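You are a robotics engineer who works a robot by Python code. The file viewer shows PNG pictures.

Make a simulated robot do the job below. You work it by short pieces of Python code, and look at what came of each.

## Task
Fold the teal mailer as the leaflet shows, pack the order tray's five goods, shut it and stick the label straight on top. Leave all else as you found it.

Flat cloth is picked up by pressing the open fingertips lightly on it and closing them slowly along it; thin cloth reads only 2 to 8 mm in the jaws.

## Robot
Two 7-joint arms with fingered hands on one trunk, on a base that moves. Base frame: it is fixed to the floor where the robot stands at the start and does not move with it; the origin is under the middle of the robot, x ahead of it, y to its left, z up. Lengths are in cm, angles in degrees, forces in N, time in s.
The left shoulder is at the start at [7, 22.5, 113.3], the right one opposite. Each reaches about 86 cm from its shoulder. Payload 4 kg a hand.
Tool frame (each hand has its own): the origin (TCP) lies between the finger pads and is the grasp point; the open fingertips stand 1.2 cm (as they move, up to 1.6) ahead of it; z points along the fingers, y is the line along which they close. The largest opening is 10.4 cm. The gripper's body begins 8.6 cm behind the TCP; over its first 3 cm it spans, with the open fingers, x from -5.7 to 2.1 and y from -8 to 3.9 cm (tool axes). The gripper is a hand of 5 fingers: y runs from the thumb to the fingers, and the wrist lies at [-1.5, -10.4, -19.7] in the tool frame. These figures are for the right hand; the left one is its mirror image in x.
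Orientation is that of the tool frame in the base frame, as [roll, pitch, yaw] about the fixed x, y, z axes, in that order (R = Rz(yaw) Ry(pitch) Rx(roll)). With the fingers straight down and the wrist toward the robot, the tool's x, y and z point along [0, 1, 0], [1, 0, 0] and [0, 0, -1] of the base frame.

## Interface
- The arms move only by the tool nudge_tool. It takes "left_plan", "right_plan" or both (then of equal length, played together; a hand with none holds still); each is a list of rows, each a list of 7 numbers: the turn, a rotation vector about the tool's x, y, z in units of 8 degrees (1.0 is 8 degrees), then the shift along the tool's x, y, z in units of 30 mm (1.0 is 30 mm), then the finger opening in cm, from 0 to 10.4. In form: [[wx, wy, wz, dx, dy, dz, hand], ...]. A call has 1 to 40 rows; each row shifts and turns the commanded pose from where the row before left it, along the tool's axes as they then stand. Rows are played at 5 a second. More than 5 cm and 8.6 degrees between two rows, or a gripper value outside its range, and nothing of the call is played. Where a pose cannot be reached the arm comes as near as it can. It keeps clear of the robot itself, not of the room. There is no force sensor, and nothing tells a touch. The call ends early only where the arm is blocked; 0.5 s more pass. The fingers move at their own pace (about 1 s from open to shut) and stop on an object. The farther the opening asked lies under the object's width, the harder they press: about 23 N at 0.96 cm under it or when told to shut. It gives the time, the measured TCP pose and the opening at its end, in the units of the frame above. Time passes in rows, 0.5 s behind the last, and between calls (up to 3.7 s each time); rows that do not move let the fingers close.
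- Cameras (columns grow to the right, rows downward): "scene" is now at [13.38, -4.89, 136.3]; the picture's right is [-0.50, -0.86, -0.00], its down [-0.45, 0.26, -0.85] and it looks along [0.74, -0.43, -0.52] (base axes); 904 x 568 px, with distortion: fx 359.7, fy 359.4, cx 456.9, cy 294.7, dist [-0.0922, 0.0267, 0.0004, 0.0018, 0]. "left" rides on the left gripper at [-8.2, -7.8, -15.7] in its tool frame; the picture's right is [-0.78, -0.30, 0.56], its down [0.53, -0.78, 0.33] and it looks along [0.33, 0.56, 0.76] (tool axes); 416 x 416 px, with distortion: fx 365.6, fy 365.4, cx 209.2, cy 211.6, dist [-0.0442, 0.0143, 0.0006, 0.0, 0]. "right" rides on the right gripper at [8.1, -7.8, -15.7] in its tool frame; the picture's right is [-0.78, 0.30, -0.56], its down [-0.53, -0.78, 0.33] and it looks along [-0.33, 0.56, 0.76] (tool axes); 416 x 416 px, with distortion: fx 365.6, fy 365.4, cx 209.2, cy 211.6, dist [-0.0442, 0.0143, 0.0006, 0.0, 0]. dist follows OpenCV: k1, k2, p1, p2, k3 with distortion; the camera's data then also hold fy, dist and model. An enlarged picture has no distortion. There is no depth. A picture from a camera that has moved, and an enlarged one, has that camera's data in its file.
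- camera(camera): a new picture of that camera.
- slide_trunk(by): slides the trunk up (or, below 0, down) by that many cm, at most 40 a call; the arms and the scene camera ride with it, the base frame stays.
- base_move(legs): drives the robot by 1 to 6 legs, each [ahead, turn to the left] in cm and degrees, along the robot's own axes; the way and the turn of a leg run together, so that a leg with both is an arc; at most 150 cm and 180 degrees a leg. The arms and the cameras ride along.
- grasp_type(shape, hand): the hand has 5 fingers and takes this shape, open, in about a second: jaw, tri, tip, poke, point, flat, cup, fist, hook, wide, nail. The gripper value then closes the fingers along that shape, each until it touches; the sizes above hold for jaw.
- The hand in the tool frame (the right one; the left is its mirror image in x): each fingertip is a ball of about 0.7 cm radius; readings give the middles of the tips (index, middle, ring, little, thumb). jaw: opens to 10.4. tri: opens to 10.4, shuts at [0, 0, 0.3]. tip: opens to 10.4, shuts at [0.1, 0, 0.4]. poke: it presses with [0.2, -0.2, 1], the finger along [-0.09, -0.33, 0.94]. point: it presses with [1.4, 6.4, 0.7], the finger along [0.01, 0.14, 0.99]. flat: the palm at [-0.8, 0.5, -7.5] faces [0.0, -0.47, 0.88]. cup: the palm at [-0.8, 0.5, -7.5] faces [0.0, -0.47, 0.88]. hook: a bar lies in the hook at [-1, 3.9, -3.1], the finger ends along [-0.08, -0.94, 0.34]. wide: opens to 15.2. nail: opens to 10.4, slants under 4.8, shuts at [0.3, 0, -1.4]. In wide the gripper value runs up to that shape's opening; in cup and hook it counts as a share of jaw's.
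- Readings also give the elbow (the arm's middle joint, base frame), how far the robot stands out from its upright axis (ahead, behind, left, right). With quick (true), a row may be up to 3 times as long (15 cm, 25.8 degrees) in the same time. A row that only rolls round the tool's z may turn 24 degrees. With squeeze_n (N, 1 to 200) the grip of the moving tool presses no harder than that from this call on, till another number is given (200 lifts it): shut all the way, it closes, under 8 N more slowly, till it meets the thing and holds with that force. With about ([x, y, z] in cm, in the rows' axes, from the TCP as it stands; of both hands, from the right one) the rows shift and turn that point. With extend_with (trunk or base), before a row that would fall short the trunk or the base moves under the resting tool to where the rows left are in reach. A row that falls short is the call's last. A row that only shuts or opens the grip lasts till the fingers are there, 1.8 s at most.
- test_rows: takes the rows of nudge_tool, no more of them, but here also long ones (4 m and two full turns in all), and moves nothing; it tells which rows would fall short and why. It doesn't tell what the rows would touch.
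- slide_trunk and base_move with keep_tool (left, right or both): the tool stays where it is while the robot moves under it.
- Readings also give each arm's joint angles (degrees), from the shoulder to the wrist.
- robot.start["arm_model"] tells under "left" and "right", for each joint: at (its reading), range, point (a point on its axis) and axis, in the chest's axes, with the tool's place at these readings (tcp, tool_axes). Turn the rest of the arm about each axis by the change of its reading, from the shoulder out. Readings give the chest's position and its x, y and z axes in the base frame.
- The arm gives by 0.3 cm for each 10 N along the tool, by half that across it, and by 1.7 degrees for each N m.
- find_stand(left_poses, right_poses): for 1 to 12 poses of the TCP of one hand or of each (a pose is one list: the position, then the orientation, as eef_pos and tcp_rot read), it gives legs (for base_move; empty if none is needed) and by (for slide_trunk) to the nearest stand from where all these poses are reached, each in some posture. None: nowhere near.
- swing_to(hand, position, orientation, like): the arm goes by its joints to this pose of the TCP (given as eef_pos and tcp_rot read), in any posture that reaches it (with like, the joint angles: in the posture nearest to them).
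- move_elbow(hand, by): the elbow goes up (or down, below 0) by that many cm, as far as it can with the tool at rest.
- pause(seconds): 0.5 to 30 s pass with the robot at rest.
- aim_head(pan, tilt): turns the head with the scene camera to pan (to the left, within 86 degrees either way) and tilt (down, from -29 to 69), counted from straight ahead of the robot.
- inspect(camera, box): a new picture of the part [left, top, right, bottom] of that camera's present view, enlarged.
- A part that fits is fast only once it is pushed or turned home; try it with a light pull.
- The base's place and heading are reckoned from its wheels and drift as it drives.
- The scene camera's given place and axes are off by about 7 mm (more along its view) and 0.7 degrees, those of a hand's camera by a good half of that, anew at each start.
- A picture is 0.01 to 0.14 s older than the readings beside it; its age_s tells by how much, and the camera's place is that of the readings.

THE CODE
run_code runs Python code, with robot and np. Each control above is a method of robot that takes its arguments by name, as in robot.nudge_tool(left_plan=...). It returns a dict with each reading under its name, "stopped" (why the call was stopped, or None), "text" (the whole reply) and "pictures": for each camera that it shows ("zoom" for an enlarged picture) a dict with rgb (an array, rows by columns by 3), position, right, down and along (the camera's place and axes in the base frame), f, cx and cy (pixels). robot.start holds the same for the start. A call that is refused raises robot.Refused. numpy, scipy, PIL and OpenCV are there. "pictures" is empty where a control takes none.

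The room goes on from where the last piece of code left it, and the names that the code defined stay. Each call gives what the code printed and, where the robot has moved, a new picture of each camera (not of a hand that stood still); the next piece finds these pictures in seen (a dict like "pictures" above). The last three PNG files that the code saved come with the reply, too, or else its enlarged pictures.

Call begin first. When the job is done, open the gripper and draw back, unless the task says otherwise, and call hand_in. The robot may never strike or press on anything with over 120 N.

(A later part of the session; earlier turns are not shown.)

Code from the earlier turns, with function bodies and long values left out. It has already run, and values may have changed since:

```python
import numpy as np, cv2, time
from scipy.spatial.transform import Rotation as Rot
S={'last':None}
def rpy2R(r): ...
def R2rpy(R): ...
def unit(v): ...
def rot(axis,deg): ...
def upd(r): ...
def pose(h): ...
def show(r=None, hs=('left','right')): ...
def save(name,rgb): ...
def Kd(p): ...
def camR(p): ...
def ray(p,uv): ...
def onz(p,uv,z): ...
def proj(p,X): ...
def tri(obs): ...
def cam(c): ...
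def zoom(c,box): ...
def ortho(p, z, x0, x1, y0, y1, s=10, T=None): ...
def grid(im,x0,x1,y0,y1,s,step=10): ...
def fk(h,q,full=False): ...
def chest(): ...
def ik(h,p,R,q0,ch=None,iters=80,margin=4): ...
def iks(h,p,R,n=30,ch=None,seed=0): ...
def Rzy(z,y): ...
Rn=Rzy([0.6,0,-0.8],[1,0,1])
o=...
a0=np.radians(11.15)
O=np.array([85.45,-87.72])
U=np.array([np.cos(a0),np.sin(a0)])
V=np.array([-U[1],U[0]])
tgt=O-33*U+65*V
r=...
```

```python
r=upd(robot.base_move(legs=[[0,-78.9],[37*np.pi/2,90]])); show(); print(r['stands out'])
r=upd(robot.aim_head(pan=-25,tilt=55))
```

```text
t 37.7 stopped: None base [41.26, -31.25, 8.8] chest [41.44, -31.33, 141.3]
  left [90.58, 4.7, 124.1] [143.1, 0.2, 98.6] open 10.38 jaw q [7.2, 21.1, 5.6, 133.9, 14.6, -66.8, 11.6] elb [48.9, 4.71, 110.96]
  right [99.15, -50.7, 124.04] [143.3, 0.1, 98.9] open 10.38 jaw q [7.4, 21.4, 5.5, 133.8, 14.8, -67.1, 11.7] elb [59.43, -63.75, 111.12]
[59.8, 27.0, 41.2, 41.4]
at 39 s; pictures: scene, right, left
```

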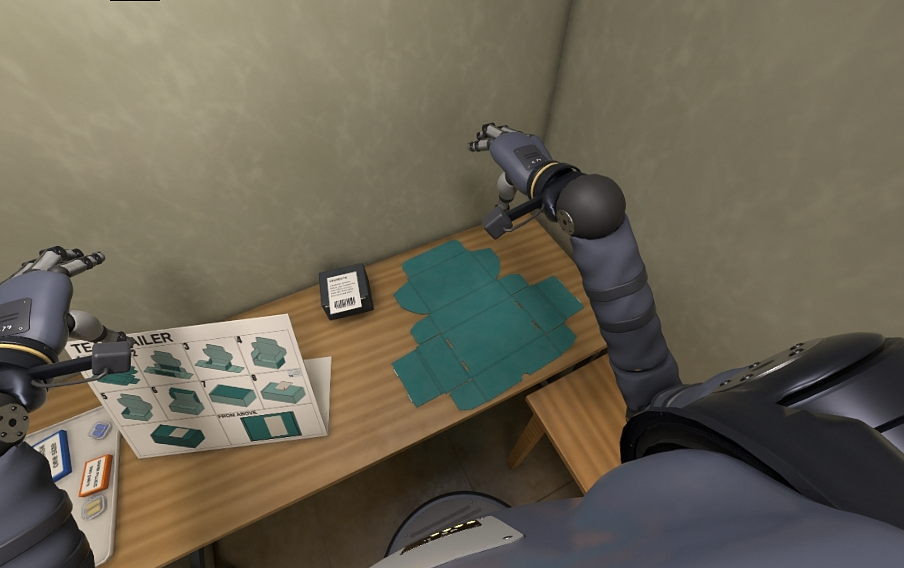

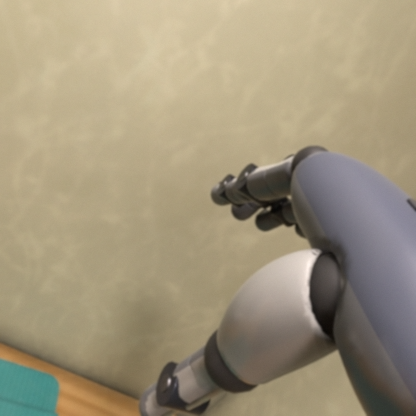

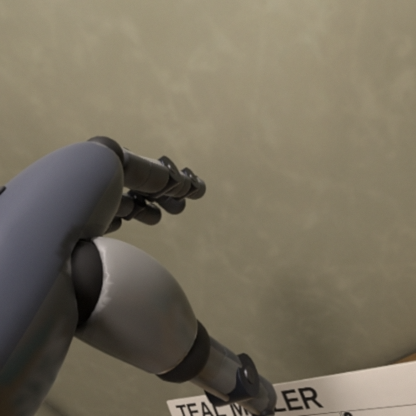

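```python
C1=seen['scene']; print(C1['position'])
Z2=zoom('scene',[380,230,600,420]); print(Z2['rgb'].shape,Z2['f'])
save('a.png',Z2['rgb'])
save('b.png',grid(ortho(Z2,80.3,70,135,-88,-20,14),70,135,-88,-20,14,5))
```

```text
[ 53.79 -32.62 160.71]
(571, 904, 3) 1057.0
at 39 s; pictures: a.png, b.png
```

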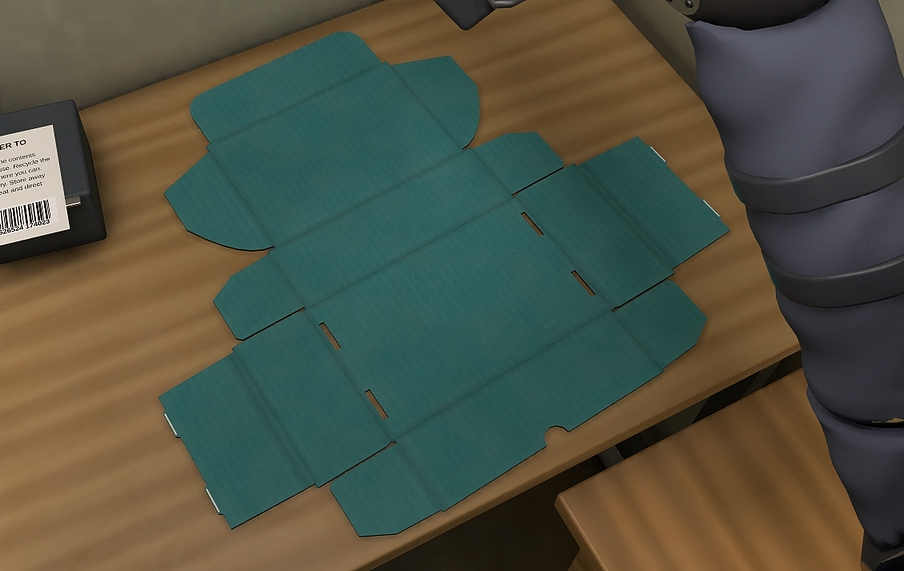

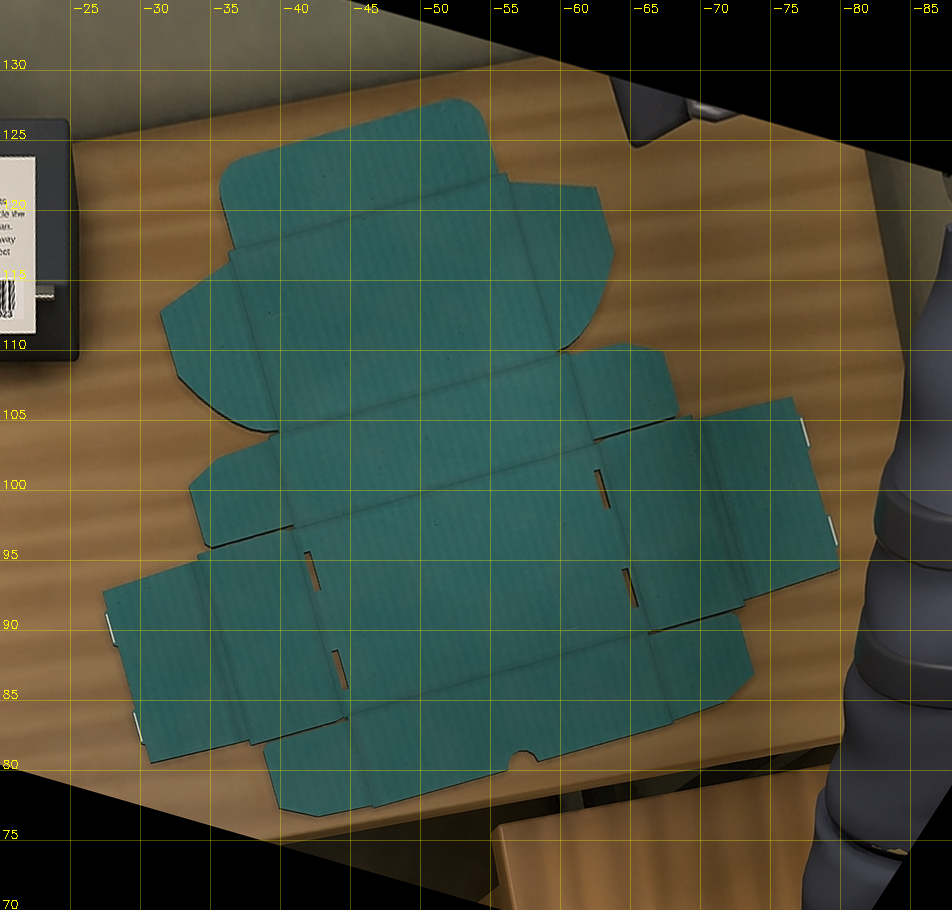

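```python
def Tz(x,y,a): return (rot([0,0,1],a),np.array([x,y,0.]))
TB=Tz(93.6,-53.6,15.5)
Z3=zoom('scene',[385,300,535,420]); Z4=zoom('scene',[385,230,535,335]); Z5=zoom('scene',[470,265,600,390])
def enh(im,lo=15,hi=150): return np.clip((im.astype(float)-lo)*255/(hi-lo),0,255).astype(np.uint8)
save('a.png',grid(enh(ortho(Z3,80.3,-15,15,-1,29,32,TB)),-15,15,-1,29,32,2))
save('b.png',grid(enh(ortho(Z4,80.3,6,36,-10,20,32,TB)),6,36,-10,20,32,2))
save('c.png',grid(enh(ortho(Z5,80.3,-15,15,-29,1,32,TB)),-15,15,-29,1,32,2))
```

```text
at 39 s; pictures: a.png, b.png, c.png
```

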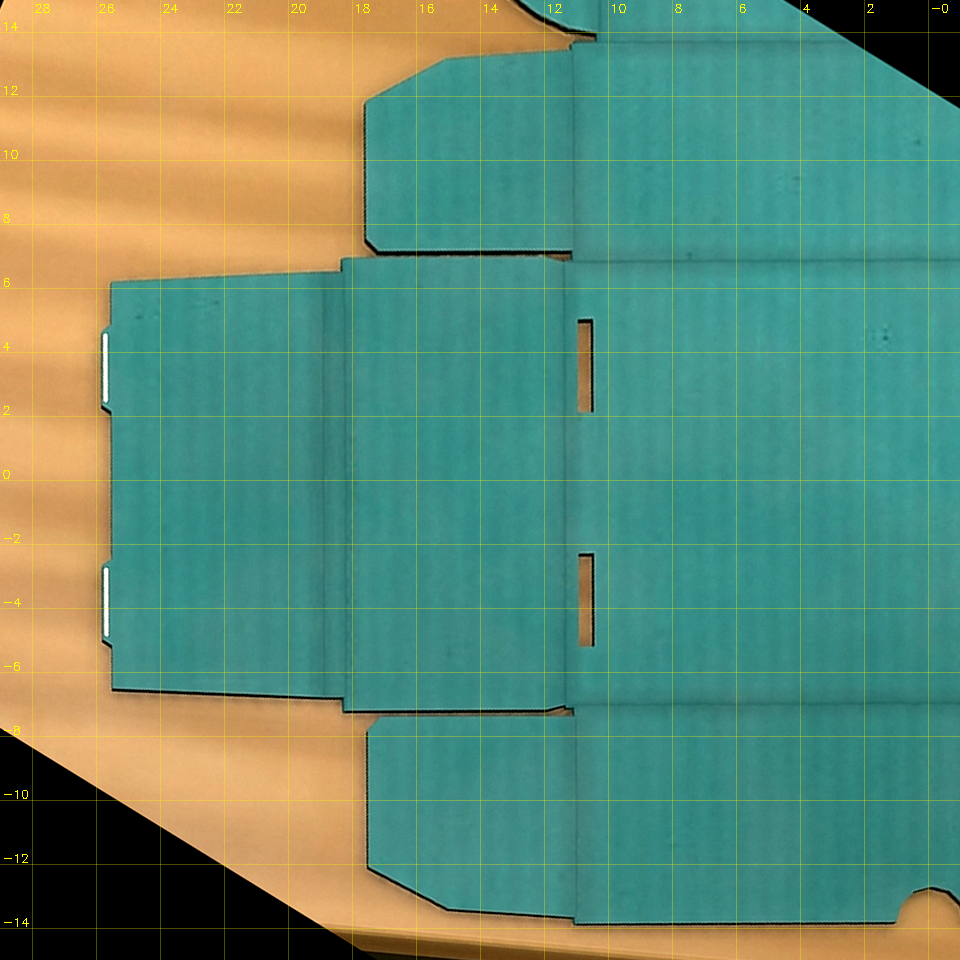

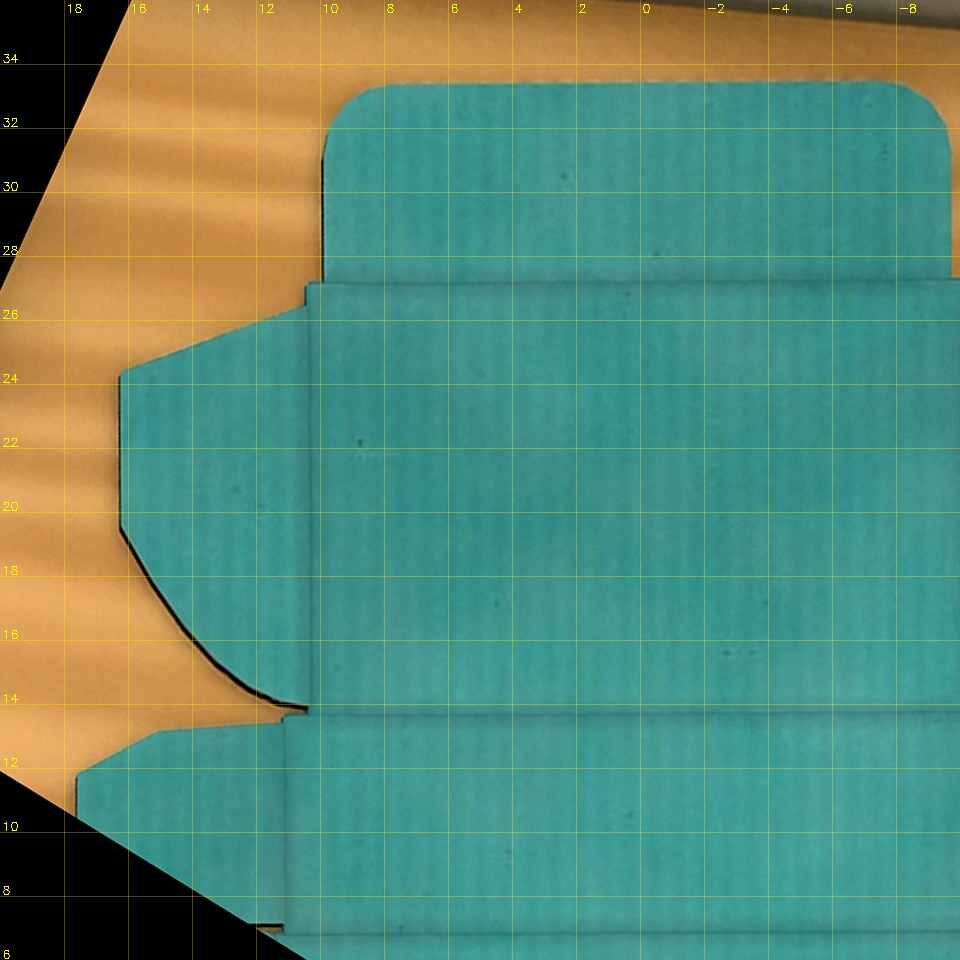

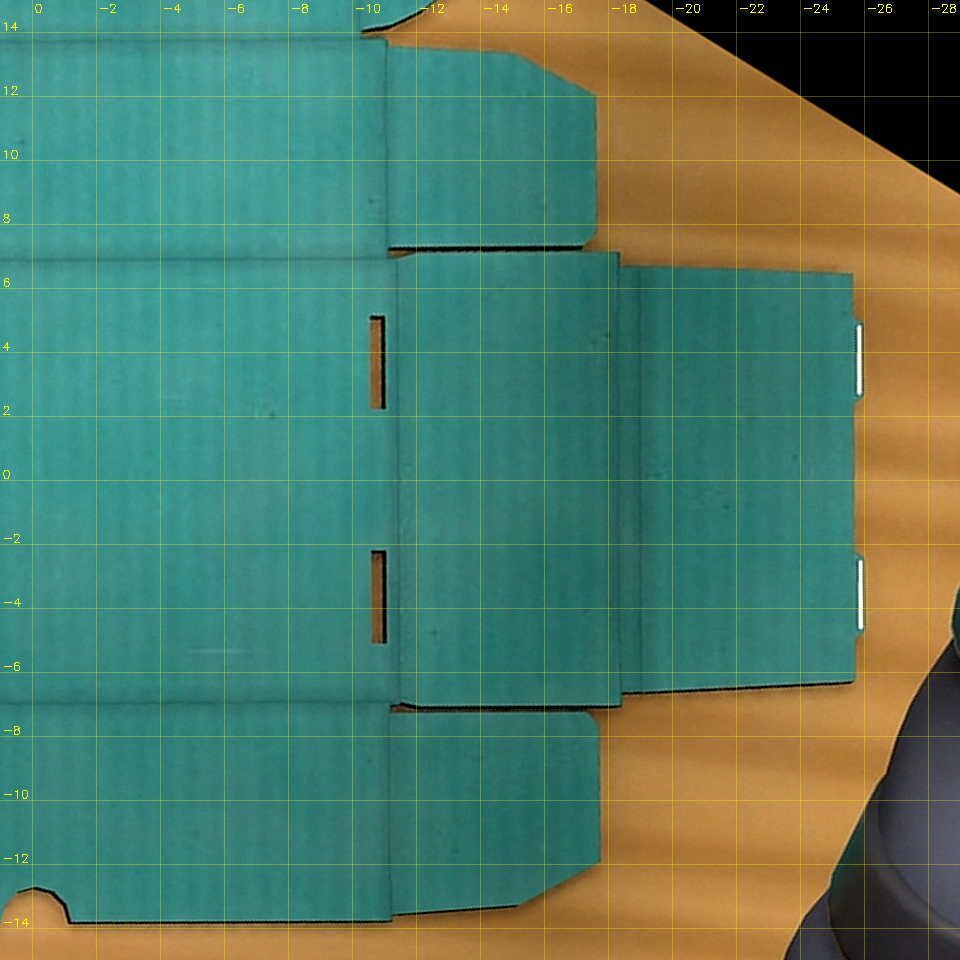

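```python
lib3=r'''
CMD={}; OPEN={'left':10.4,'right':10.4}
def sync(hs=('left','right')):
    for h in hs: CMD[h]=pose(h)
def interp(a,b,n):
    w=Rot.from_matrix(a[1].T@b[1]).as_rotvec()
    return [(a[0]+(b[0]-a[0])*t, a[1]@Rot.from_rotvec(w*t).as_matrix()) for t in np.arange(1,n+1)/n]
def nsteps(a,b,v,w):
    return max(1,int(np.ceil(max(np.linalg.norm(b[0]-a[0])/v, np.degrees(Rot.from_matrix(a[1].T@b[1]).magnitude())/w)-1e-6)))
def rows_of(start,poses,opens):
    out=[]; a=start
    for b,o in zip(poses,opens):
        out.append([float(x) for x in np.r_[np.degrees(Rot.from_matrix(a[1].T@b[1]).as_rotvec())/8, a[1].T@(b[0]-a[0])/3, o]]); a=b
    return out
def expand(ways,v,w):
    # ways: dict hand-> list of (p,R[,open]); equal lengths
    hs=list(ways); cur={h:CMD[h] for h in hs}; op={h:OPEN[h] for h in hs}; PS={h:[] for h in hs}; OP={h:[] for h in hs}
    for k in range(len(ways[hs[0]])):
        tg={}
        for h in hs:
            x=ways[h][k]; tg[h]=(cur[h][0] if x[0] is None else np.array(x[0],float), cur[h][1] if x[1] is None else x[1])
        n=max(nsteps(cur[h],tg[h],v,w) for h in hs)
        for h in hs:
            x=ways[h][k]; o1=x[2] if len(x)>2 and x[2] is not None else op[h]
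            PS[h]+=interp(cur[h],tg[h],n); OP[h]+=list(op[h]+(o1-op[h])*np.arange(1,n+1)/n); cur[h]=tg[h]; op[h]=o1
    return PS,OP
class Stop(Exception): pass
def go(left=None,right=None,v=3.,w=7.,test=False,quiet=False,**kw):
    ways={h:(x if isinstance(x,list) else [x]) for h,x in (('left',left),('right',right)) if x is not None}
    PS,OP=expand(ways,v,w); hs=list(ways); N=len(PS[hs[0]])
    if test:
        k=int(np.ceil(N/40)); idx=list(range(k-1,N,k)); idx+=[N-1] if idx[-1]!=N-1 else []; idx=idx[-40:]
        r=robot.test_rows(**{h+'_plan':rows_of(CMD[h],[PS[h][i] for i in idx],[OP[h][i] for i in idx]) for h in hs}); print(r['text'][:700]); return r
    nch=int(np.ceil(N/40)); sz=int(np.ceil(N/nch))
    for i in range(0,N,sz):
        r=upd(robot.nudge_tool(**{h+'_plan':rows_of(CMD[h],PS[h][i:i+sz],OP[h][i:i+sz]) for h in hs},**kw))
        for h in hs: CMD[h]=PS[h][min(N,i+sz)-1]; OPEN[h]=float(OP[h][min(N,i+sz)-1])
        if r['stopped']:
            print('STOPPED',r['stopped']); print(r['text'][:600]); err(hs); sync(hs); show(); raise Stop()
    if not quiet: err(hs)
    return r
def err(hs=('left','right')):
    for h in hs:
        p,R=pose(h); print(' ',h,'at',p,'err',p-CMD[h][0],'rot',np.degrees(Rot.from_matrix(R@CMD[h][1].T).as_rotvec()),'op',S['last'][h+'_opening'])
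def swing(h,p,R,like=None):
    kw={} if like is None else {'like':[float(x) for x in like]}
    r=upd(robot.swing_to(hand=h,position=[float(x) for x in p],orientation=[float(x) for x in R2rpy(R)],**kw)); sync([h])
    if r['stopped']: print(r['text'][:400]); raise Stop()
    return r
def shape(h,s):
    r=upd(robot.grasp_type(shape=s,hand=h)); OPEN[h]=min(10.4,r[h+'_opening']) if s!='wide' else 15.2; print(h,s,'open',r[h+'_opening'],'tips',r[h+'_fingertips']); return r
def grip(h,o,**kw):
    r=go(**{h:(None,None,o)},quiet=True,**kw); print(h,'open',r[h+'_opening'],'tips',r[h+'_fingertips']); return r
def head(pan,tilt): return upd(robot.aim_head(pan=float(pan),tilt=float(tilt)))
def trunk(by,**kw):
    r=upd(robot.slide_trunk(by=float(by),**kw))
    if r['stopped']: print(r['text'][:400])
    k=kw.get('keep_tool'); sync([h for h in ('left','right') if k not in (h,'both')]); return r
def tips(h):
    p,R=pose(h); return np.array(S['last'][h+'_fingertips'])@R.T+p
'''
open('lib3.py','w').write(lib3); exec(lib3)
sync()
CAMT={'right':(np.array([8.1,-7.8,-15.7]),np.array([[-0.78,0.30,-0.56],[-0.53,-0.78,0.33],[-0.33,0.56,0.76]]).T),'left':(np.array([-8.2,-7.8,-15.7]),np.array([[-0.78,-0.30,0.56],[0.53,-0.78,0.33],[0.33,0.56,0.76]]).T)}
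Rd=lambda yaw: rot([0,0,1],yaw)@rpy2R([180,0,90])
r=go(right=([82,-58,112],rot([0,0,1],10)@rot([0,1,0],20)@Rd(0)))
show()
```

```text
right at [ 81.93 -58.23 112.13] err [-0.07 -0.23  0.13] rot [-0.12  0.08 -0.3 ] op 10.38
t 41.2 stopped: None base [41.26, -31.25, 8.8] chest [41.48, -31.35, 141.25]
  left [90.6, 4.68, 124.09] [143.1, 0.1, 98.7] open 10.38 jaw q [7.3, 21.1, 5.6, 134.0, 14.6, -66.9, 11.6] elb [48.9, 4.71, 110.96]
  right [81.93, -58.23, 112.13] [-159.9, 0.1, 99.7] open 10.38 jaw q [0.2, 45.6, 7.1, 132.9, 49.0, -107.8, 25.6] elb [57.1, -75.58, 118.35]
at 41 s; pictures: scene, right
```

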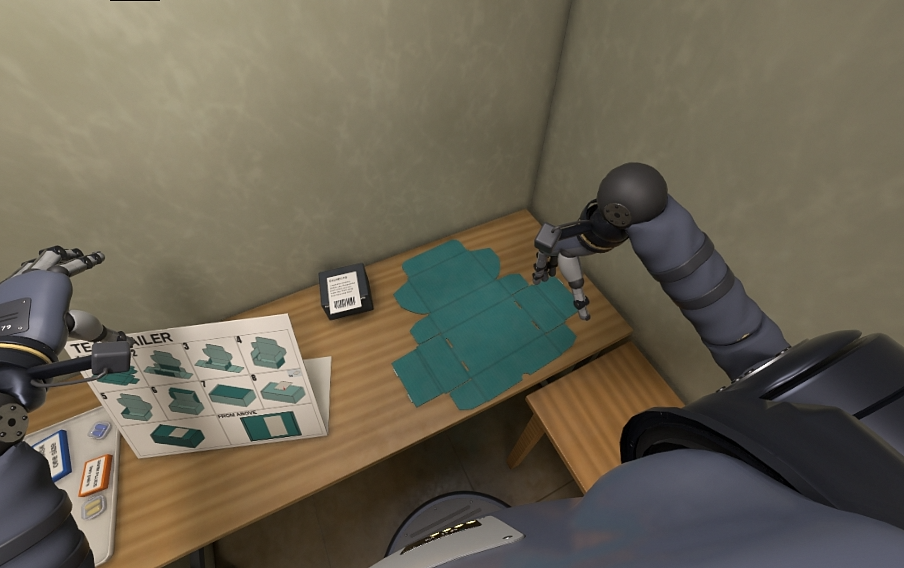

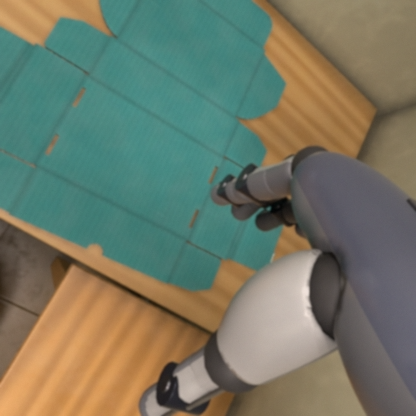

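```python
VIEWS=[]
def addview(c,p=None):
    p=p or cam(c); VIEWS.append((c,p,dict(S['last'],pictures=None))); return p
def lookpose(h,tgt,R,d,off=(0,0)):
    cp,cR=CAMT[h]; dirv=R@(cR@unit([off[0],off[1],1])); return np.array(tgt)-dirv*d-R@cp
ctr=[100,-52,80.3]
addview('right')
for yaw,pit,rol,d in ((20,10,0,48),(50,10,0,45),(-15,25,-15,50),(10,0,-20,42),(35,30,-20,55)):
    R=rot([0,0,1],yaw)@rot([0,1,0],pit)@rot([1,0,0],rol)@Rd(0)
    p=lookpose('right',ctr,R,d,(-0.22,-0.2))
    q,e,a,el=ik('right',p,R,S['last']['right_joint angles']); print(p,q,round(e,2),round(a,2),el)
```

```text
[ 85.06 -63.49 105.7 ] [-16.47  44.28  17.44 122.84  49.27 -81.28   0.79] 0.0 0.0 [ 50.69 -76.42 118.45]
[ 93.85 -68.42 103.07] [  5.99  50.78   2.93  90.96  68.81 -78.81 -42.73] 0.0 0.0 [ 59.82 -77.2  120.78]
[ 89.57 -48.51 112.02] [  56.91   46.96  -61.79  112.33   55.28 -110.17   69.94] 0.0 0.01 [ 75.53 -72.03 129.04]
[ 81.87 -54.94  98.51] [-19.36  35.56 -17.06 130.91  -9.6  -75.92  28.48] 0.01 0.03 [ 47.53 -72.09 114.96]
[ 90.02 -53.68 117.4 ] [  50.48   51.52  -45.44  119.44   55.   -110.23   11.41] 0.0 0.01 [ 73.   -74.48 128.56]
at 41 s; pictures: none, as the robot has not moved
```

```python
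ims=[]
for yaw,pit,rol,d in ((20,10,0,48),(45,10,0,45),(10,0,-20,42),(35,25,-20,55),(-10,20,-15,50)):
    R=rot([0,0,1],yaw)@rot([0,1,0],pit)@rot([1,0,0],rol)@Rd(0)
    p=lookpose('right',ctr,R,d,(-0.22,-0.2))
    go(right=(p,R)); upd(robot.pause(seconds=0.5)); print(S['last']['right_elbow']); ims.append(addview('right')['rgb'])
RH=rot([0,0,1],8.8)
go(right=([92,-74,122],RH@Rn))
for pan,tilt in ((-25,55),(-45,60),(-5,45)):
    head(pan,tilt); ims.append(cv2.resize(addview('scene')['rgb'],(416,416)))
save('a.png',np.vstack([np.hstack(ims[:4]),np.hstack(ims[4:8])])[::2,::2])
show()
```

```text
right at [ 85.14 -63.59 105.7 ] err [ 0.08 -0.1  -0.  ] rot [-0.03  0.09  0.1 ] op 10.38
[50.76, -77.23, 119.69]
  right at [ 92.48 -68.05 103.09] err [ 0.04 -0.23  0.02] rot [ 0.21 -0.21 -0.2 ] op 10.38
[57.94, -77.92, 121.55]
  right at [ 81.88 -54.88  98.34] err [ 0.01  0.06 -0.17] rot [ 0.11 -0.08  0.03] op 10.38
[43.65, -66.24, 112.23]
  right at [ 87.41 -55.47 116.39] err [ 0.01  0.05 -0.07] rot [-0.11 -0.09 -0.25] op 10.38
[68.02, -73.61, 122.1]
  right at [ 86.65 -49.   110.82] err [ 0.02 -0.04 -0.13] rot [-0.02  0.05 -0.15] op 10.38
[71.73, -72.38, 124.21]
  right at [ 92.05 -74.15 121.62] err [ 0.05 -0.15 -0.38] rot [ 0.17  0.2  -0.1 ] op 10.38
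t 57.9 stopped: None base [41.26, -31.25, 8.8] chest [41.5, -31.36, 141.39]
  left [90.51, 4.71, 124.08] [143.1, 0.1, 98.7] open 10.38 jaw q [7.1, 21.1, 5.6, 133.9, 14.5, -66.7, 11.6] elb [48.6, 4.81, 111.07]
  right [91.97, -74.08, 121.8] [143.2, -0.1, 98.6] open 10.38 jaw q [76.5, 115.5, -101.8, 121.7, -52.9, -10.0, 137.5] elb [44.13, -84.32, 143.72]
at 58 s; pictures: scene, right, a.png
```

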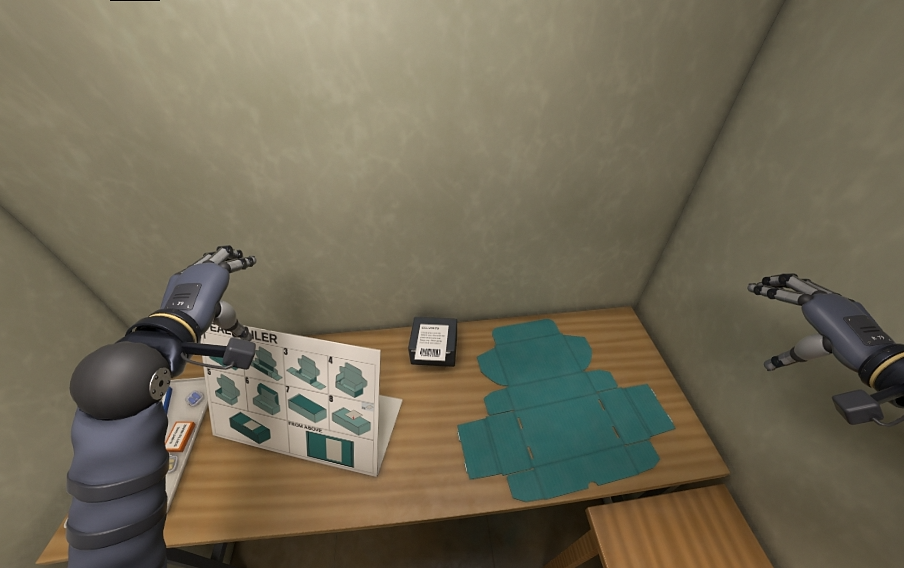

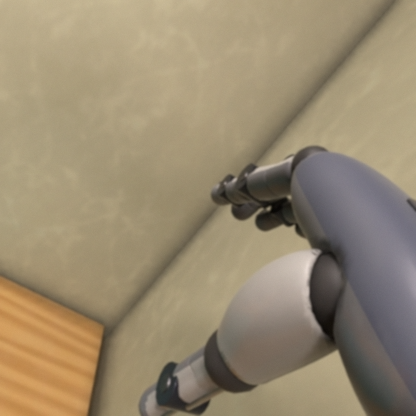

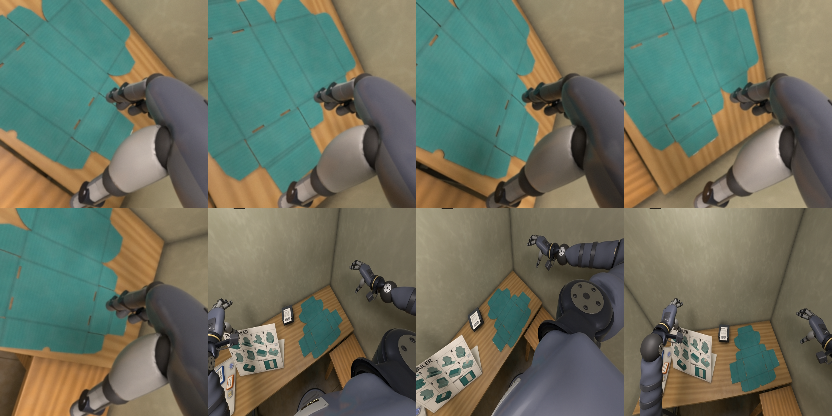

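```python
upd(robot.move_elbow(hand='right',by=-20)); sync(['right'])
ims=[]
go(left=([88,-20,124],rot([0,0,1],-10)@Rd(0)))
for yaw,pit,rol,d in ((-20,0,0,50),(-50,5,0,48),(-30,-5,-15,45),(-65,20,0,55),(0,15,-10,52)):
    R=rot([0,0,1],yaw)@rot([0,1,0],pit)@rot([1,0,0],rol)@Rd(0)
    p=lookpose('left',[98,-49,80.3],R,d,(0.22,-0.2))
    q,e,a,el=ik('left',p,R,S['last']['left_joint angles']); print(p,q,round(e,2),round(a,2),el)
    if e>.1: continue
    go(left=(p,R)); upd(robot.pause(seconds=0.5)); ims.append(addview('left')['rgb'])
go(left=([80,-15,124],rot([0,0,1],-10)@Rd(0)))
save('a.png',np.hstack(ims)[::2,::2])
show()
```

```text
left at [ 87.89 -20.02 123.9 ] err [-0.11 -0.02 -0.1 ] rot [0.41 0.03 0.1 ] op 10.38
[ 78.   -35.67 103.77] [ 25.27   7.12 -69.78 116.1    0.71 -90.85  45.56] 0.0 0.0 [ 59.08  -3.62 111.63]
  left at [ 78.27 -35.77 103.68] err [ 0.27 -0.1  -0.09] rot [ 0.5  -0.08  0.2 ] op 10.38
[ 89.51 -29.87 104.04] [ 49.14  16.92 -68.89  96.29  46.06 -67.83  10.55] 0.0 0.0 [ 68.27   3.6  120.78]
  left at [ 89.53 -29.75 104.15] err [0.02 0.12 0.11] rot [0.36 0.04 0.1 ] op 10.38
[ 84.63 -28.81  95.82] [ 26.84  25.33 -63.01 101.35  30.47 -47.42  28.41] 0.0 0.0 [ 57.55   6.69 114.32]
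  left at [ 84.56 -28.76  96.02] err [-0.07  0.05  0.2 ] rot [-0.08 -0.21  0.2 ] op 10.38
[ 96.37 -32.65 115.08] [ 72.19  -1.78 -68.68  65.67  67.91 -84.78 -12.12] 0.02 0.02 [ 76.47  -6.   131.91]
  left at [ 96.41 -32.77 114.99] err [ 0.04 -0.12 -0.09] rot [0.09 0.04 0.  ] op 10.38
[ 80.37 -39.15 109.54] [ 50.79   1.36 -75.2  106.82  32.19 -99.49  83.16] 0.01 0.0 [ 70.79  -5.17 120.75]
  left at [ 80.58 -39.47 109.32] err [ 0.21 -0.32 -0.22] rot [ 0.47 -0.2   0.02] op 10.38
  left at [ 80.08 -15.15 123.88] err [ 0.08 -0.15 -0.12] rot [ 0.38 -0.17  0.2 ] op 10.38
t 77.9 stopped: None base [41.26, -31.25, 8.8] chest [41.46, -31.32, 141.42]
  left [80.08, -15.15, 123.88] [179.9, -0.4, 80.2] open 10.38 jaw q [67.5, 43.1, -61.2, 140.7, 53.3, -97.9, 65.4] elb [65.18, 16.81, 132.56]
  right [91.96, -74.05, 121.8] [143.1, -0.1, 98.7] open 10.38 jaw q [111.3, 122.3, -121.4, 121.7, 57.7, -11.7, 16.6] elb [41.66, -82.99, 134.52]
at 78 s; pictures: scene, left, a.png
```

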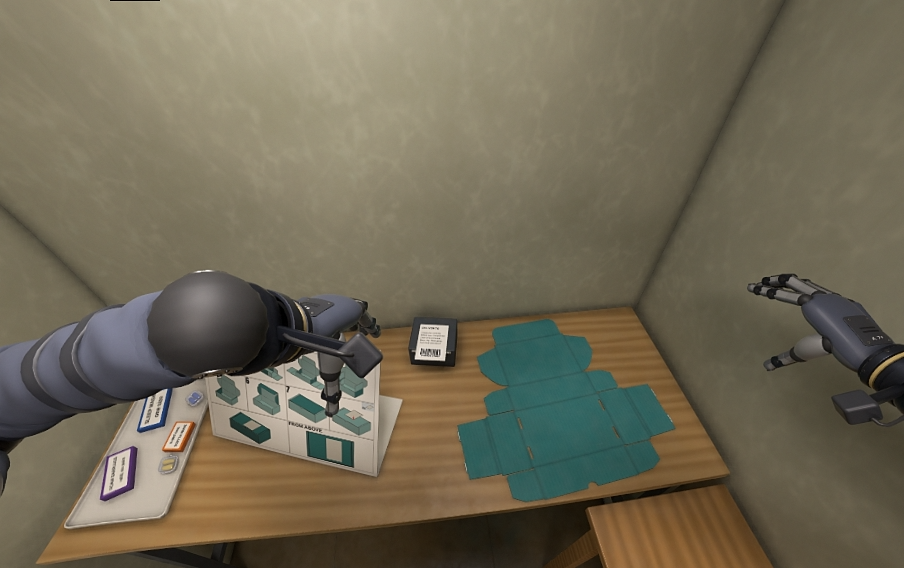

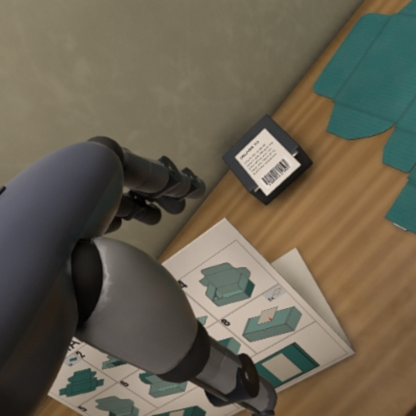

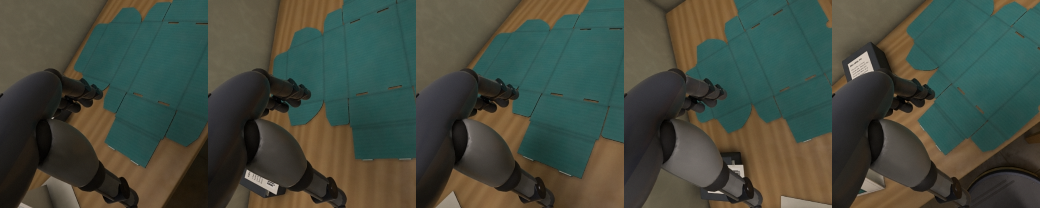

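```python
def zoomat(c,X,half,p=None):
    p=p or cam(c); uv=proj(p,X); 
    lo=uv.min(0)-half; hi=uv.max(0)+half; H,W=p['rgb'].shape[:2]
    return zoom(c,[max(0,lo[0]),max(0,lo[1]),min(W,hi[0]),min(H,hi[1])])
corn=np.array([[a,b,80.3] for a,b in ((-14,18),(-14,-18),(33,10),(33,-10),(0,26),(0,-26))])@TB[0].T+TB[1]
for pan,tilt in ((-5,45),(-25,55)):
    head(pan,tilt); addview('scene',zoomat('scene',corn,8))
go(left=([84,-14,128],rot([0,0,1],0)@Rn))
trunk(-25,keep_tool='both'); sync(); show()
for pan,tilt in ((-25,50),(-10,35),(-40,60)):
    head(pan,tilt); p=addview('scene'); addview('scene',zoomat('scene',corn,8,p))
head(-25,50)
import pickle; pickle.dump(VIEWS,open('views.pkl','wb'))
```

```text
left at [ 80.93 -14.92 124.65] err [-3.07 -0.92 -3.35] rot [ 2.73 28.97 -7.33] op 10.38
t 85.2 stopped: None base [41.26, -31.25, 8.8] chest [41.53, -31.32, 116.33]
  left [81.1, -14.98, 124.79] [172.2, -0.8, 82.3] open 10.38 jaw q [101.9, 31.8, -44.2, 119.7, 80.6, -115.1, 62.1] elb [70.0, 12.44, 123.62]
  right [92.0, -74.05, 121.81] [143.1, -0.1, 98.7] open 10.38 jaw q [106.3, 110.4, -70.9, 117.8, 89.4, -50.0, 11.1] elb [47.18, -85.2, 114.08]
at 90 s; pictures: scene, left, 097_zoom.png, 100_zoom.png, 103_zoom.png
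```

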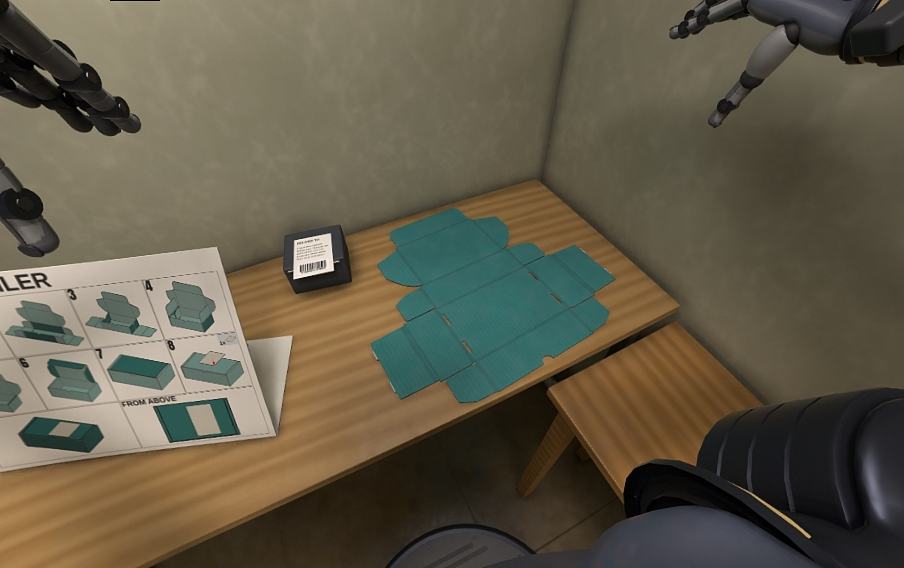

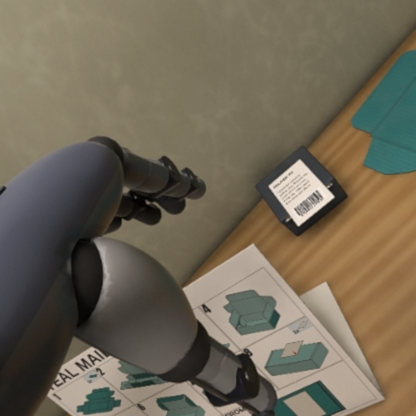

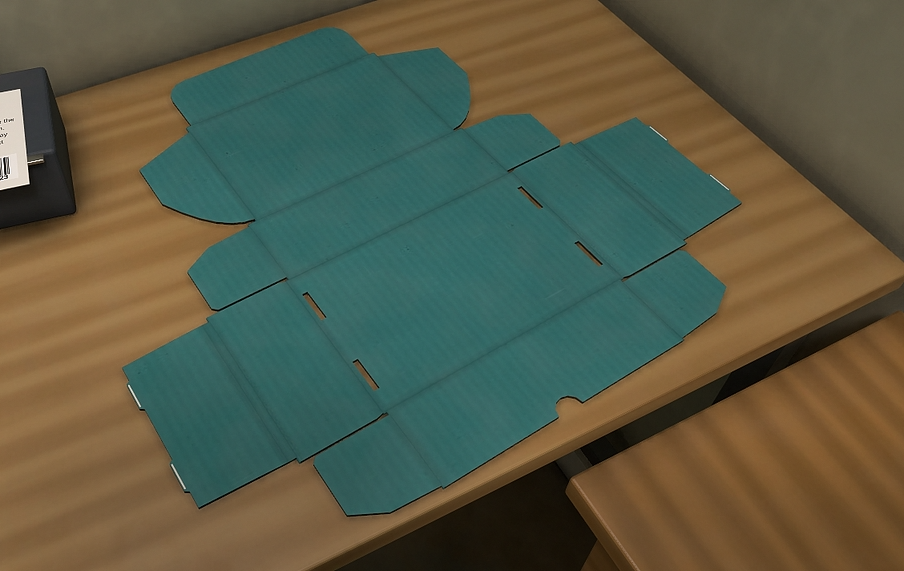

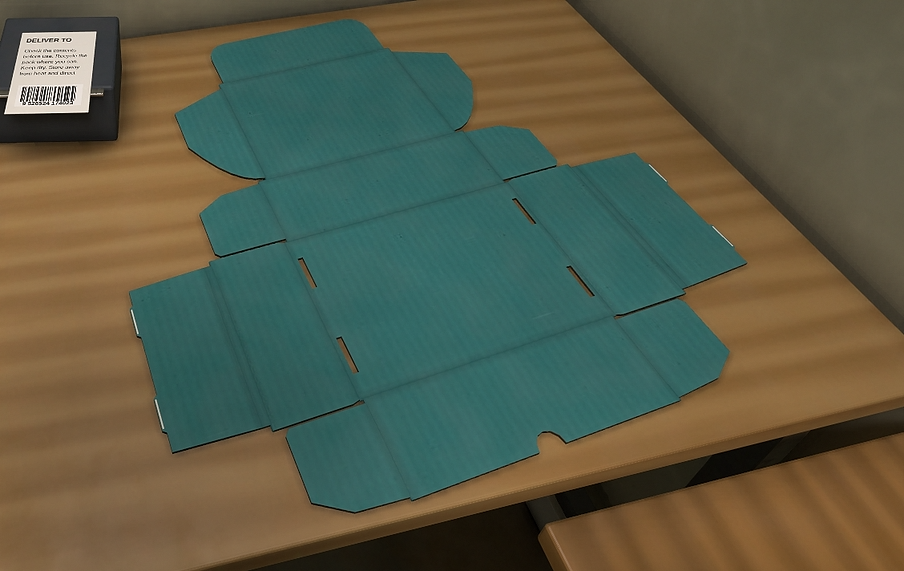

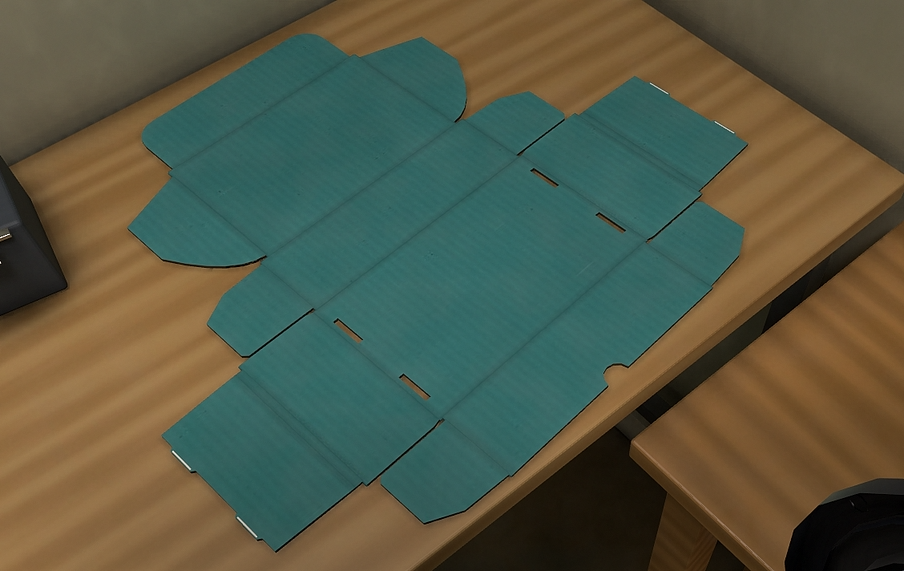

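```python
from scipy.optimize import least_squares
from scipy.ndimage import map_coordinates
# outline segments (left half; a,b), outward normal is to be found; mirrored
SEG=[((-13.8,1.5),(-13.8,10.8),(-1,0)),((-13.55,11.6),(-13.32,14.8),(-1,0)),((-13.2,15.4),(-12.15,17.4),(-1,.5)),((-11.7,17.65),(-8,17.65),(0,1)),
((-6.68,19),(-6.42,25.2),(-1,0)),((6.68,19),(6.42,25.2),(1,0)),((-1.9,25.55),(1.9,25.55),(0,1)),((8,17.65),(11.6,17.65),(0,1)),((12.15,17.4),(13.2,15.4),(1,.5)),
((19.9,16.3),(24,16.3),(0,1)),((24.55,15.9),(26.3,10.9),(1,.3)),((27.7,9.85),(31,9.85),(0,1)),((33.45,0),(33.45,7.2),(1,0)),((19.2,16.12),(17.9,15.35),(-.5,1))]
MP=[];MN=[];MI=[]
for i,(p0,p1,n) in enumerate(SEG):
    p0=np.array(p0);p1=np.array(p1); d=unit(p1-p0); nn=np.array([-d[1],d[0]]); nn*=np.sign(nn@n)
    for t in np.linspace(0,1,max(2,int(np.linalg.norm(p1-p0)/0.7))):
        for s in (1,-1):
            MP.append((p0+(p1-p0)*t)*[1,s]); MN.append(nn*[1,s]); MI.append(i)
MP=np.array(MP);MN=np.array(MN);MI=np.array(MI)
def corr(p,e):
    R=camR(p); u,_,vt=np.linalg.svd(R); R=u@vt
    q=dict(p); q['position']=np.array(p['position'])+R@e[:3]; R2=R@Rot.from_rotvec(np.radians(e[3:6])).as_matrix()
    q['right'],q['down'],q['along']=R2.T; return q
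CI={'scene':0,'right':6,'left':12}
def model(x):
    P=(MP+MN*x[23:][MI][:,None])*x[22]; R=rot([0,0,1],x[20]); 
    return np.c_[P,np.zeros(len(P))]@R.T+[x[18],x[19],x[21]], np.c_[MN,np.zeros(len(P))]@R.T
def edges(x,rng):
    X,N=model(x); out=[]
    for c,p,_ in VIEWS:
        q=corr(p,x[CI[c]:CI[c]+6]); im=p['rgb'].astype(float); T=im[...,1]-im[...,0]
        ts=np.linspace(-rng,rng,61); uv=proj(q,(X[:,None]+N[:,None]*ts[None,:,None]).reshape(-1,3)).reshape(len(X),-1,2)
        H,W=T.shape; ok=((uv>2)&(uv<[W-3,H-3])).all((1,2))
        pr=map_coordinates(T,[uv[...,1],uv[...,0]],order=1); g=map_coordinates(im[...,1],[uv[...,1],uv[...,0]],order=1)
        ins=pr[:,:6].mean(1); outs=pr[:,-6:].mean(1); ok&=(ins>22)&(outs<-18)
        idx=[];obs=[]
        for i in np.where(ok)[0]:
            # teal fraction: solve mix of inside, outside, black
            col=np.stack([map_coordinates(im[...,k],[uv[i,:,1],uv[i,:,0]],order=1) for k in range(3)],1)
            A=np.stack([col[:6].mean(0),col[-6:].mean(0)],1); f=np.linalg.lstsq(A,col.T,rcond=None)[0][0]
            k=np.argmax(f<0.5)
            if k<1: continue
            t=(f[k-1]-.5)/(f[k-1]-f[k]); idx.append(i); obs.append(uv[i,k-1]*(1-t)+uv[i,k]*t)
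        out.append((np.array(idx,int),np.array(obs).reshape(-1,2)))
    return out
def resid(x,E,per=False):
    X,N=model(x); rs=[]
    for (c,p,_),(idx,obs) in zip(VIEWS,E):
        if len(idx)==0: rs.append(np.zeros(0)); continue
        q=corr(p,x[CI[c]:CI[c]+6]); Y=onz(q,obs,x[21]); rs.append(((Y-X[idx])*N[idx]).sum(1))
    if per: return rs
    return np.r_[np.concatenate(rs)/0.25, x[:18]/np.tile([.5,.5,.7,.6,.6,.6],3)*np.repeat([1,1.6,1.6],6), x[23:]/.08]
x=np.r_[np.zeros(18),93.6,-53.6,15.5,80.3,1,np.zeros(len(SEG))]
for rng in (1.6,1.0,0.7):
    E=edges(x,rng); x=least_squares(resid,x,args=(E,),loss='soft_l1',max_nfev=15).x
    print([(len(r),round(float(np.sqrt((r**2).mean())),2)) for r in resid(x,E,True) if len(r)])
print(x[:18].reshape(3,6)); print(x[18:23].round(3).tolist(), x[23:])
```

```text
[(68, 0.14), (74, 0.09), (67, 0.13), (64, 0.1), (84, 0.09), (71, 0.11), (157, 0.06), (155, 0.07), (160, 0.05), (74, 0.17), (65, 0.27), (82, 0.17), (69, 0.17), (65, 0.16), (163, 0.06), (160, 0.07), (163, 0.06), (164, 0.06), (164, 0.07), (164, 0.03), (161, 0.07), (163, 0.06)]
[(85, 0.07), (80, 0.08), (69, 0.09), (74, 0.07), (88, 0.04), (72, 0.05), (164, 0.05), (164, 0.06), (164, 0.05), (85, 0.09), (67, 0.22), (82, 0.13), (77, 0.17), (81, 0.03), (164, 0.06), (164, 0.08), (164, 0.05), (164, 0.06), (164, 0.06), (164, 0.03), (164, 0.05), (164, 0.06)]
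[(87, 0.07), (80, 0.08), (70, 0.07), (75, 0.05), (88, 0.04), (75, 0.05), (163, 0.05), (164, 0.06), (163, 0.04), (76, 0.09), (58, 0.19), (82, 0.1), (79, 0.13), (86, 0.02), (164, 0.06), (164, 0.07), (163, 0.04), (164, 0.05), (162, 0.05), (164, 0.03), (164, 0.05), (164, 0.05)]
[[ 0.09  0.11  0.81  0.15 -0.27  0.01]
 [ 0.17 -0.08  0.14  0.02 -0.18 -0.19]
 [-0.    0.1   0.2  -0.06  0.11  0.15]]
[94.19, -53.372, 15.863, 80.062, 0.995] [ 0.02  0.04 -0.02 -0.06  0.01 -0.09  0.02 -0.06 -0.09 -0.12  0.11 -0.03  0.09 -0.21]
at 90 s; pictures: none, as the robot has not moved
```

```python
CAL={c:x[i:i+6].copy() for c,i in CI.items()}; XCAL=x.copy()
def cam(c): return corr(robot.camera(camera=c)['pictures'][c],CAL[c])
def zoom(c,box): return corr(robot.inspect(camera=c,box=[int(round(b)) for b in box])['pictures']['zoom'],CAL[c])
def sn(c): return corr(seen[c],CAL[c])
_go=go
def go(*a,**k):
    r=_go(*a,**k)
    if not k.get('test'):
        t=r['text'].split('clock:')[0].strip()+' '+r['text'].split('head pan')[-1].split('\n',1)[-1].strip()*('\n' in r['text'].split('head pan')[-1])
        if t.strip(): print('TEXT:',t[:400])
        if 'short' in t: sync([h for h in ('left','right') if k.get(h) is not None]); raise Stop()
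    return r
trunk(10)
swing('left',[78,5,122],RH@rot([0,0,1],-20)@Rn,like=[13,60,-19,133,8,-58,57]); show()
# right hand, seen from its index side
head(-20,15); c0=cam('scene'); o=c0['position']; print(o)
Rs=Rzy([0.25,0.0,-1],[0.2,1,0])
for yaw in (60,80,100):
    R=rot([0,0,1],yaw)@Rd(0)
    for o_ in iks('right',[88,-42,112],R,n=12)[:2]: print(yaw,o_)
```

```text
Traceback (most recent call last):
  File "code22", line 15, in <module>
    swing('left',[78,5,122],RH@rot([0,0,1],-20)@Rn,like=[13,60,-19,133,8,-58,57]); show()
    ~~~~~^^^^^^^^^^^^^^^^^^^^^^^^^^^^^^^^^^^^^^^^^^^^^^^^^^^^^^^^^^^^^^^^^^^^^^^^
Refused: it found no way there; nothing moved
at 92 s; pictures: scene, right, left
```

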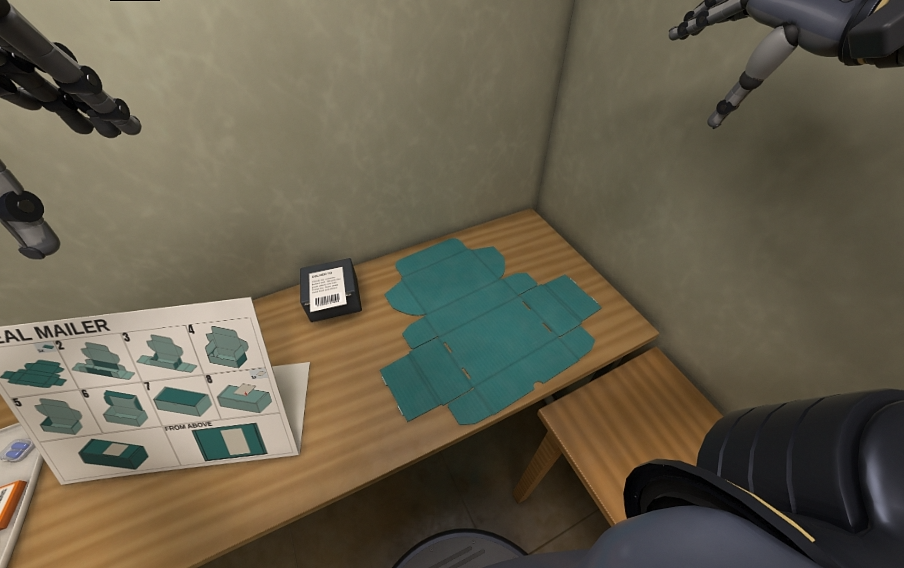

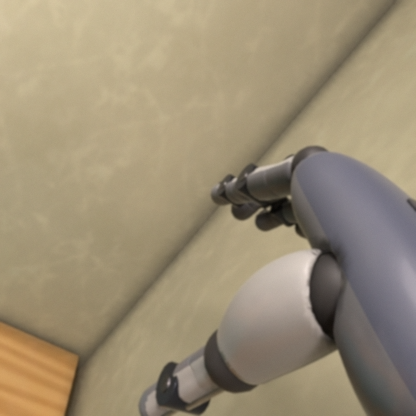

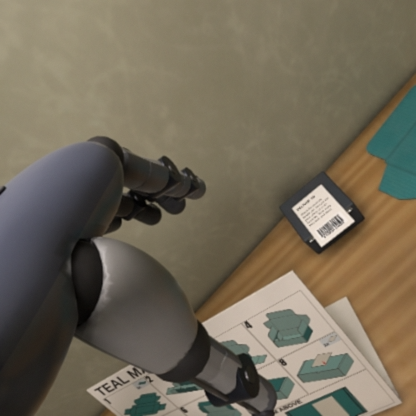

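```python
show()
def best(h,p,R,n=14,k=3):
    s=iks(h,p,R,n=n); 
    for o in s[:k]: print('  ',h,round(o[0]),o[1].round(0),o[2].round(0))
    if not s: print('  none')
    return s
best('left',[88,-8,118],rot([0,0,1],-25)@Rd(0))
for yaw in (60,80,100):
    print(yaw); best('right',[85,-45,105],rot([0,0,1],yaw)@Rd(0))
```

```text
t 91.7 stopped: None base [41.26, -31.25, 8.8] chest [41.4, -31.36, 126.36]
  left [80.95, -14.93, 134.76] [172.2, -0.8, 82.3] open 10.38 jaw q [101.7, 32.0, -44.2, 120.0, 80.5, -114.9, 62.2] elb [69.96, 12.55, 133.52]
  right [92.04, -74.02, 131.69] [143.1, 0.0, 98.7] open 10.38 jaw q [107.4, 110.5, -72.0, 118.0, 89.0, -50.2, 11.2] elb [47.03, -85.17, 124.12]
   left 22 [  94.   56.  -74.  118.  -96.   74. -150.] [ 61.  21. 128.]
   left 17 [  66.   43.  -37.  118. -109.   97. -155.] [ 65.  17. 118.]
   left 13 [  63.   39.  -32.  118.   68. -102.   23.] [ 66.  15. 116.]
60
   right 11 [ 39.  68. -36. 133.  78. -68.   4.] [ 66. -81. 117.]
   right 11 [ 22.  44.  -8. 133.  69. -94.  -4.] [ 66. -73. 105.]
   right 11 [ 23.  48. -11. 133.  71. -90.  -2.] [ 66. -75. 107.]
80
   right 19 [-42. 119.  29. 125. -57.  32. 142.] [ 68. -79. 138.]
   right 19 [ 26.  45. -11. 125.  82. -95. -23.] [ 67. -73. 106.]
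   right 19 [ 43.  66. -38. 125.  93. -71. -22.] [ 67. -80. 117.]
100
   right 27 [ 108.   67. -114.  117.  -58.   55.  125.] [ 70. -80. 130.]
   right 27 [ 47.  60. -40. 117. 102. -81. -43.] [ 70. -78. 116.]
   right 17 [-49. 122.  36. 117. -42.  44. 113.] [ 71. -77. 137.]
at 92 s; pictures: none, as the robot has not moved
```

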